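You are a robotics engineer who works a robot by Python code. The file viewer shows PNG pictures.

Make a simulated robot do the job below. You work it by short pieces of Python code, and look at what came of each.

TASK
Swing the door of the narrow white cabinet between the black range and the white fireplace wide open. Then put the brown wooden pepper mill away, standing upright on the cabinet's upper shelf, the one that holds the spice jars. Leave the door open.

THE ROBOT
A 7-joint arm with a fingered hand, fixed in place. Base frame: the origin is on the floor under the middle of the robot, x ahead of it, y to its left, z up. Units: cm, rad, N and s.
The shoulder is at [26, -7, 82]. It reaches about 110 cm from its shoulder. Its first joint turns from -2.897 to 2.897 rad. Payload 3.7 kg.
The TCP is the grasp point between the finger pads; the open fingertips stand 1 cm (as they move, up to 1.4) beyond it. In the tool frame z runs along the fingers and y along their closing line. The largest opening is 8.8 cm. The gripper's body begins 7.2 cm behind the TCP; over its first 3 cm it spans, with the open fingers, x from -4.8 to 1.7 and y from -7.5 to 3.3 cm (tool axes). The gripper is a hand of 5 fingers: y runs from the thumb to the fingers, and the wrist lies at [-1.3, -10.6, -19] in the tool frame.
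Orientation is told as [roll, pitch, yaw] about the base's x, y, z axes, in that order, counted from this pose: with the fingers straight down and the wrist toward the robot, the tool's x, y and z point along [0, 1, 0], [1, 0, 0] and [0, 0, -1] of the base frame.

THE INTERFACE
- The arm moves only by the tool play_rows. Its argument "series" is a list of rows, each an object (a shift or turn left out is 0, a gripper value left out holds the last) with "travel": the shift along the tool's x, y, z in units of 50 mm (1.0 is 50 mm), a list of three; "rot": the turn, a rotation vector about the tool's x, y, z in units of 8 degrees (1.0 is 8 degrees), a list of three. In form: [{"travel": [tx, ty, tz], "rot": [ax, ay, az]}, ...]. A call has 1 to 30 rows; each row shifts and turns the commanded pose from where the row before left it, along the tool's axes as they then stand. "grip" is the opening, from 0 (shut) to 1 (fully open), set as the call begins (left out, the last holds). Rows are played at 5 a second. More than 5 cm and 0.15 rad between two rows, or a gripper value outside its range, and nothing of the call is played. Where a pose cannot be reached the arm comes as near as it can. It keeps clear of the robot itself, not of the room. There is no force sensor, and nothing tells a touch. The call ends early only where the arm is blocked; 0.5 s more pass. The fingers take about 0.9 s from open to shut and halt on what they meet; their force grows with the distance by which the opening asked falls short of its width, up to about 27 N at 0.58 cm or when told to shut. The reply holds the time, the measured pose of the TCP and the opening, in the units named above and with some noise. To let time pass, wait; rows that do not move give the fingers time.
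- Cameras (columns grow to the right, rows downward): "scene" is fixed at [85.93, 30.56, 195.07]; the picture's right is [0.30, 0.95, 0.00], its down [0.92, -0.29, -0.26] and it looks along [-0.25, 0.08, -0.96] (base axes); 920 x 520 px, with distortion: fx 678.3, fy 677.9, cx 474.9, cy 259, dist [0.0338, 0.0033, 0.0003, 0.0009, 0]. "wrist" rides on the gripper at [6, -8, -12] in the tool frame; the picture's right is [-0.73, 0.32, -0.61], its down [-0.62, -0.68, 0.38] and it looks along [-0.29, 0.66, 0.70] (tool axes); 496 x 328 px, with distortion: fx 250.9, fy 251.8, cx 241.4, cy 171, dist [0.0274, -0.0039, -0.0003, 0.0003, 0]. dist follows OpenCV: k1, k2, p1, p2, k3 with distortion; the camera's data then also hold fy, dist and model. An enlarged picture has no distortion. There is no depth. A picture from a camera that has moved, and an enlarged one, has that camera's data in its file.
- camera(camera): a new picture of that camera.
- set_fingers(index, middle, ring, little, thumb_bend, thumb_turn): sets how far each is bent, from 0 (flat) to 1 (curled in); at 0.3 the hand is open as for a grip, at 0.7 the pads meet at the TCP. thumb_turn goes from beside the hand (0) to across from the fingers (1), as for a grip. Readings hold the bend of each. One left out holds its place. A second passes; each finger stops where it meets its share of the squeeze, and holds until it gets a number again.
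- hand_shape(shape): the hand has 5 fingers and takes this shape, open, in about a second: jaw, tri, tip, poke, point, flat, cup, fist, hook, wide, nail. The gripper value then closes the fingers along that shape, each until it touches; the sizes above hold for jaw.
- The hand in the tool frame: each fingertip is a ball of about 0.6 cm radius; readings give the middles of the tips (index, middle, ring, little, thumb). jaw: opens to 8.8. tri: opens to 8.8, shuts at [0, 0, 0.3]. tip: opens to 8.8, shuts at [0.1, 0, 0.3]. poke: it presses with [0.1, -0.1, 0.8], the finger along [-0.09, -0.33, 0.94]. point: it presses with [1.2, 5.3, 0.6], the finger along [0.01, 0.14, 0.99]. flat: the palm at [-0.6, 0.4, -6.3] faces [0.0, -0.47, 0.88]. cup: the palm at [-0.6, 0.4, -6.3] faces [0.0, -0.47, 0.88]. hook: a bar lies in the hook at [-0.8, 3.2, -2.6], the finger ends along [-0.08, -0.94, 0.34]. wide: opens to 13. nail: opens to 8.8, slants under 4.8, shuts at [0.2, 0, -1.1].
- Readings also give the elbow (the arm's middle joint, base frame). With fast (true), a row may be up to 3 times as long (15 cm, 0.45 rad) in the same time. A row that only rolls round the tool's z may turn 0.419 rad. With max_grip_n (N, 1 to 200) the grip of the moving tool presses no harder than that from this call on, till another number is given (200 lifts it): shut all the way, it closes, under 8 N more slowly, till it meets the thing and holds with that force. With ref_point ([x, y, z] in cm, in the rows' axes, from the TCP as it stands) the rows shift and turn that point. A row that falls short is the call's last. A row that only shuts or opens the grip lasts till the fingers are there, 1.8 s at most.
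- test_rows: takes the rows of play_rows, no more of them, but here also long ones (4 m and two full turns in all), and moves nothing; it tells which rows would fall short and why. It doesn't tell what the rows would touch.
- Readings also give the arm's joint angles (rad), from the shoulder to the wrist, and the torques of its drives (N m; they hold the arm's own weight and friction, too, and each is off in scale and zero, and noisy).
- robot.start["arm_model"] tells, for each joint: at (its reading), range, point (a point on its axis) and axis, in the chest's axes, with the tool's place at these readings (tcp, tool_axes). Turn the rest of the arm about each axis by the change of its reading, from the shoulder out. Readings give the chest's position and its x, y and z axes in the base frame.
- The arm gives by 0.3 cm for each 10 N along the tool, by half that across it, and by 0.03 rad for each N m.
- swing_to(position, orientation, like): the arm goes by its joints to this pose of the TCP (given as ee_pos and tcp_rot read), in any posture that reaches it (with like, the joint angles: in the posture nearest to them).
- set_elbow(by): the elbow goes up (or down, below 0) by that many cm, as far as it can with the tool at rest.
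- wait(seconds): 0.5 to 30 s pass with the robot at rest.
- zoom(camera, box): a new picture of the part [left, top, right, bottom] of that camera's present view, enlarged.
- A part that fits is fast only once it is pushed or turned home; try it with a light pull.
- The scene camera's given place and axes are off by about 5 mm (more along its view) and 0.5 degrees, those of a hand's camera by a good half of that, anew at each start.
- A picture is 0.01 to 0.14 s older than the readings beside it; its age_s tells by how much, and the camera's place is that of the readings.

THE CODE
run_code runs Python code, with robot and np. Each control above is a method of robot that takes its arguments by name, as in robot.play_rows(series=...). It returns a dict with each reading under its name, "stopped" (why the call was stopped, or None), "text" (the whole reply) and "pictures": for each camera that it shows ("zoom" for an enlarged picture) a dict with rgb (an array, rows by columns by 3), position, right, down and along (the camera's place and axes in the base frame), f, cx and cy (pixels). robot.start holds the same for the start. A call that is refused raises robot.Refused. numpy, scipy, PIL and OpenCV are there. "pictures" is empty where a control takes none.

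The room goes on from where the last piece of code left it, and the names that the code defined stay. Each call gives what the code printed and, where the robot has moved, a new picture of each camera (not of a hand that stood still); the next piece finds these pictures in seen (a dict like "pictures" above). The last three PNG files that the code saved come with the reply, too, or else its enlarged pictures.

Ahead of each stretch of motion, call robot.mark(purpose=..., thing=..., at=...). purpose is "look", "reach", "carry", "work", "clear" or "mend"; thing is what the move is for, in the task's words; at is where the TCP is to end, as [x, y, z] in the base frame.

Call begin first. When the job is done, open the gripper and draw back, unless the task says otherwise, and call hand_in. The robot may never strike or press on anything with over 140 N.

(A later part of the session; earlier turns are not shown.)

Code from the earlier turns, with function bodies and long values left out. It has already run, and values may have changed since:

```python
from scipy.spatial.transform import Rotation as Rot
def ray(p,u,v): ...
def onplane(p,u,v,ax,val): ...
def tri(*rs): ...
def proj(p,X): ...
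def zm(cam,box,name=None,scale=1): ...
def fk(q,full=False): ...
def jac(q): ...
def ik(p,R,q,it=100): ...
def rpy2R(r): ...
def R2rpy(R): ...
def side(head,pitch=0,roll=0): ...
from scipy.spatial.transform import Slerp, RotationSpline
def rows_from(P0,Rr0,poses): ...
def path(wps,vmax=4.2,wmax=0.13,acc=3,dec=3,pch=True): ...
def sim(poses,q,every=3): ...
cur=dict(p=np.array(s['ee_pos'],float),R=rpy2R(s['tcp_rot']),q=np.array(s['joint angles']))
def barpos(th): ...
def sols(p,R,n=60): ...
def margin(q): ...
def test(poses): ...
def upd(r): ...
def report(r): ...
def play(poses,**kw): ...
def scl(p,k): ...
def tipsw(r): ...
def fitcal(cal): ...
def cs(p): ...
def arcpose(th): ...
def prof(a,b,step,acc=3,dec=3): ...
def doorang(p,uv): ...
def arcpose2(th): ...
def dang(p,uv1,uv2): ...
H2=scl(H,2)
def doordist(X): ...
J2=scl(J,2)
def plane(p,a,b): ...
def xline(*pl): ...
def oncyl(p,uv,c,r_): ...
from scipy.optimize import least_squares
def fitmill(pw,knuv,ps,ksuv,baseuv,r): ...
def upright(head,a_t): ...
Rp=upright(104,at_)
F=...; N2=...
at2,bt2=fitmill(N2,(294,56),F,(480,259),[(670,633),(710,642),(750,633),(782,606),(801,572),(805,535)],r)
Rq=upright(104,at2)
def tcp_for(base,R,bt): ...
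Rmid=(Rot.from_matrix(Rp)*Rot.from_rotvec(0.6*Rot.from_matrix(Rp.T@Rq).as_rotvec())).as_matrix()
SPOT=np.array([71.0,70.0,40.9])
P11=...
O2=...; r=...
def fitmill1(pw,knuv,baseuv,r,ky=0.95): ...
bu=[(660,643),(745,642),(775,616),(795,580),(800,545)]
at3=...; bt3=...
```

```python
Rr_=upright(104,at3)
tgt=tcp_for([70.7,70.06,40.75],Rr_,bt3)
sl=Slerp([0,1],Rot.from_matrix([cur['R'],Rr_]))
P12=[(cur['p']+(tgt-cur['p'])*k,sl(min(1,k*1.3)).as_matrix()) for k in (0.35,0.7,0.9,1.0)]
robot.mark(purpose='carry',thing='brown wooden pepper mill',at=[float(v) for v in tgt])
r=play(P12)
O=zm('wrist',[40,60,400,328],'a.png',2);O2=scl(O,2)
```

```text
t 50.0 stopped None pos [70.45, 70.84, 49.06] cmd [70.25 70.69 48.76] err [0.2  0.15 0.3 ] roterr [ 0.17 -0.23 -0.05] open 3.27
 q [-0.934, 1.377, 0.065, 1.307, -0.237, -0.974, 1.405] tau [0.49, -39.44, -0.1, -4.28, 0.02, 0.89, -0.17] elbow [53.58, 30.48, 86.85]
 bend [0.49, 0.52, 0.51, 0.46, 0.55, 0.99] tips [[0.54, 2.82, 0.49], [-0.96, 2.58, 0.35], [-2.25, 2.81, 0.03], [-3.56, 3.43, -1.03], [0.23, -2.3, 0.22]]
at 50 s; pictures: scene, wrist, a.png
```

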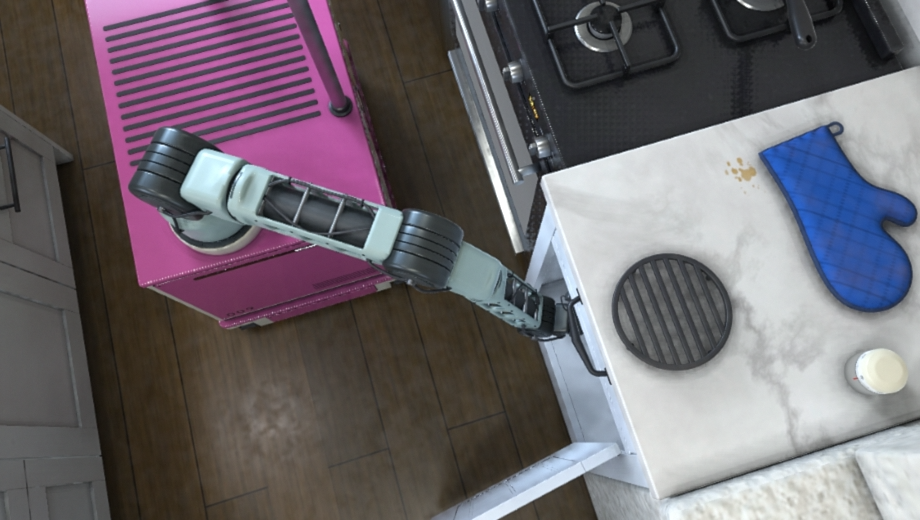

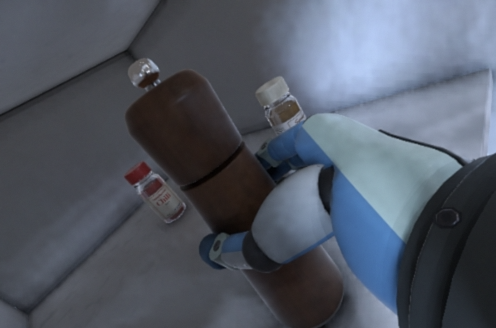

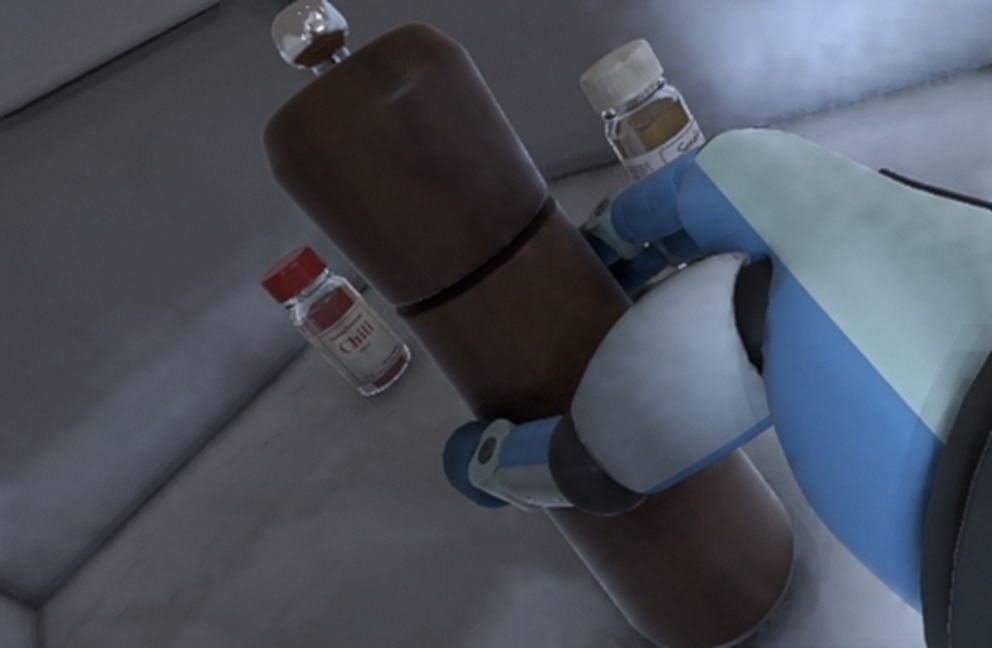

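```python
out=np.array([74.5,44,54.])
robot.mark(purpose='clear',thing='brown wooden pepper mill',at=[float(v) for v in out])
r=play([(cur['p'],cur['R'])],grip=0.95)
O=zm('wrist',[40,40,400,328],'a.png',2);O2=scl(O,2)
```

```text
t 51.6 stopped None pos [70.37, 70.75, 48.65] cmd [70.25 70.69 48.76] err [ 0.12  0.06 -0.11] roterr [-0.19  0.03  0.04] open 7.98
 q [-0.934, 1.384, 0.066, 1.304, -0.239, -0.969, 1.407] tau [-0.31, -49.06, 0.94, -7.66, 0.03, -0.92, -0.02] elbow [53.49, 30.91, 86.45]
 bend [0.33, 0.32, 0.32, 0.33, 0.33, 0.98] tips [[0.45, 4.65, 0.19], [-0.86, 4.84, 0.26], [-2.29, 4.91, 0.0], [-3.57, 4.81, -1.48], [0.01, -4.83, 0.22]]
at 52 s; pictures: scene, wrist, a.png
```

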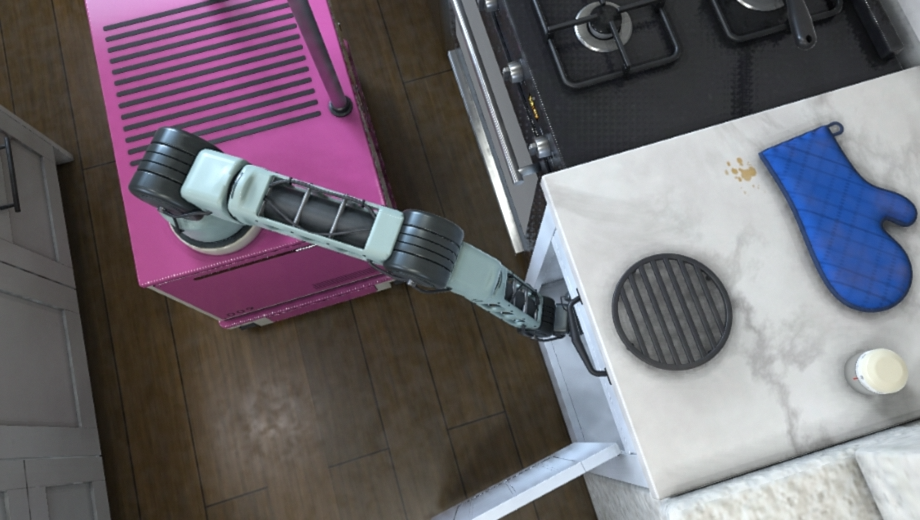

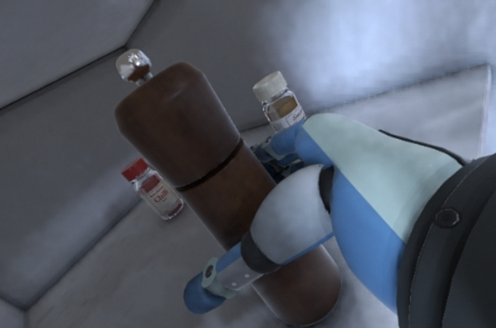

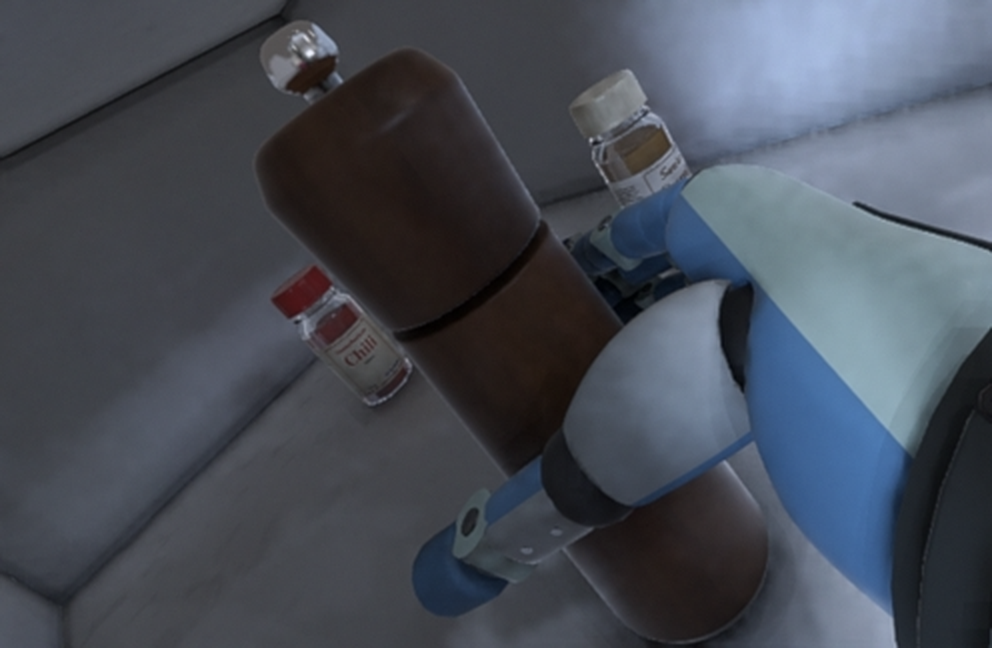

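```python
Rc=cur['R'];zc=Rc[:,2].copy()
P13=path([(cur['p'],Rc),(cur['p']-zc*9,Rc),(np.array([75.5,43,54.]),Rc)],vmax=3.6,acc=3,dec=3)
r=test(P13)
if 'every row is in reach' in r['text']:
    robot.mark(purpose='clear',thing='brown wooden pepper mill',at=[float(v) for v in P13[-1][0]])
    r=play(P13)
    Q=zm('wrist',[40,120,340,328],'a.png',2);Q2=scl(Q,2)
    F=zm('scene',[390,400,650,520],'b.png')
```

```text
every row is in reach
fingertips at the last pose, as now bent (base frame): [[79.9, 44.5, 54.7], [80.2, 44.2, 53.4], [80.5, 43.7, 52.1], [80.8, 41.9, 51.2], [70.8, 42.0, 53.6]]
t 54.8 stopped None pos [75.38, 43.1, 53.97] cmd [75.5 43.  54. ] err [-0.12  0.1  -0.03] roterr [-0.12 -0.01 -0.01] open 7.98
 q [-0.665, 1.15, -0.089, 1.897, -0.541, -1.384, 1.487] tau [-0.37, -42.17, -0.57, -4.01, 0.16, -0.96, -0.06] elbow [61.16, 19.79, 97.08]
 bend [0.33, 0.32, 0.32, 0.34, 0.33, 0.98] tips [[0.45, 4.65, 0.19], [-0.86, 4.84, 0.26], [-2.29, 4.91, 0.0], [-3.6, 4.67, -1.55], [0.01, -4.83, 0.22]]
at 55 s; pictures: scene, wrist, a.png, b.png
```

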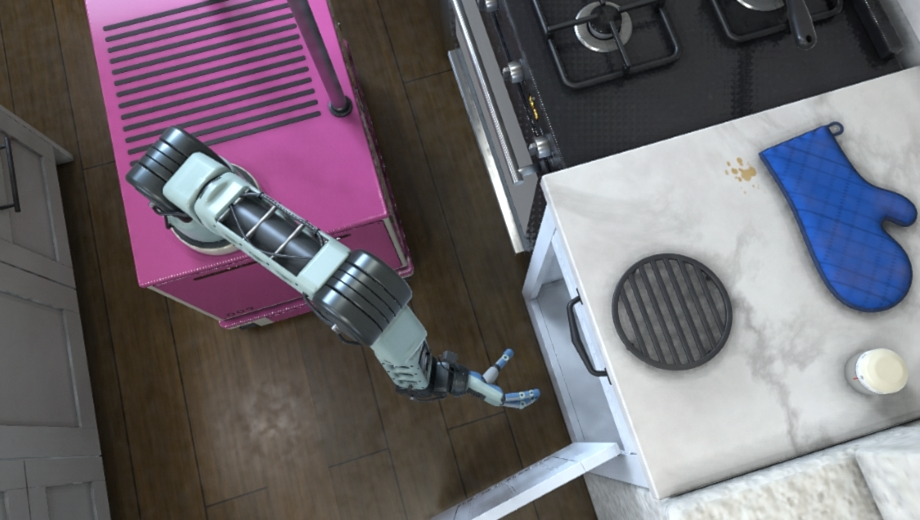

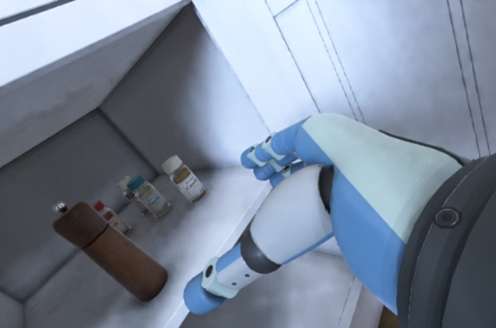

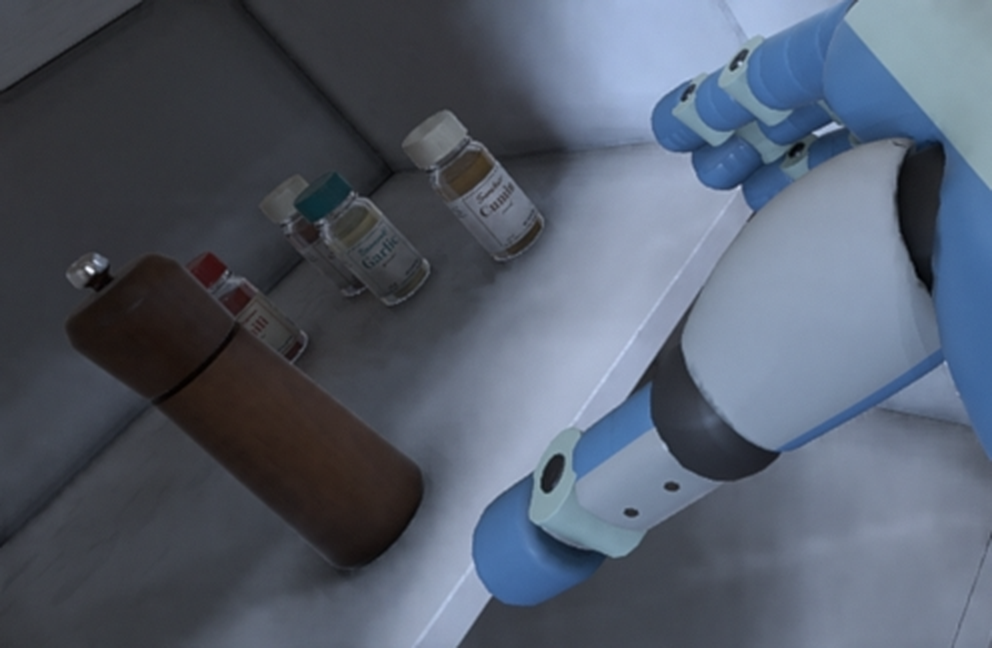

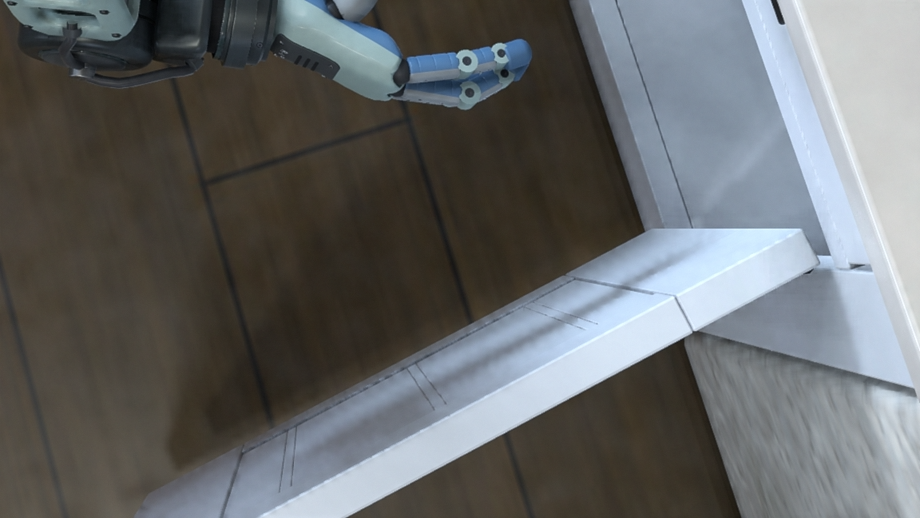

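```python
print('knob',tri(ray(Q2,89,272),ray(O2,300,58)))
print('base rim',[onplane(Q2,*uv,2,41.1) for uv in [(345,568),(395,541),(423,485)]])
pts=np.array([onplane(Q2,*uv,2,41.1) for uv in [(345,568),(395,541),(423,485)]]);A_=np.c_[2*pts[:,:2],np.ones(3)];so=np.linalg.solve(A_,(pts[:,:2]**2).sum(1));print('base centre',so[:2],np.sqrt(so[2]+so[:2]@so[:2]))
print('door',dang(F,(800,229),(260,517)))
```

```text
knob (array([70.67, 69.72, 58.35]), [0.04, 0.04])
base rim [array([68.11, 69.46, 41.1 ]), array([70.19, 67.33, 41.1 ]), array([72.78, 68.52, 41.1 ])]
base centre [70.61 69.83] 2.534723868910452
door (array([93.23, 53.99, 67.7 ]), array([98.22, 23.68, 67.7 ]), np.float64(99.34572246170342))
at 55 s; pictures: none, as the robot has not moved
```

Request:
hand_in()

```text
Handed in.
```

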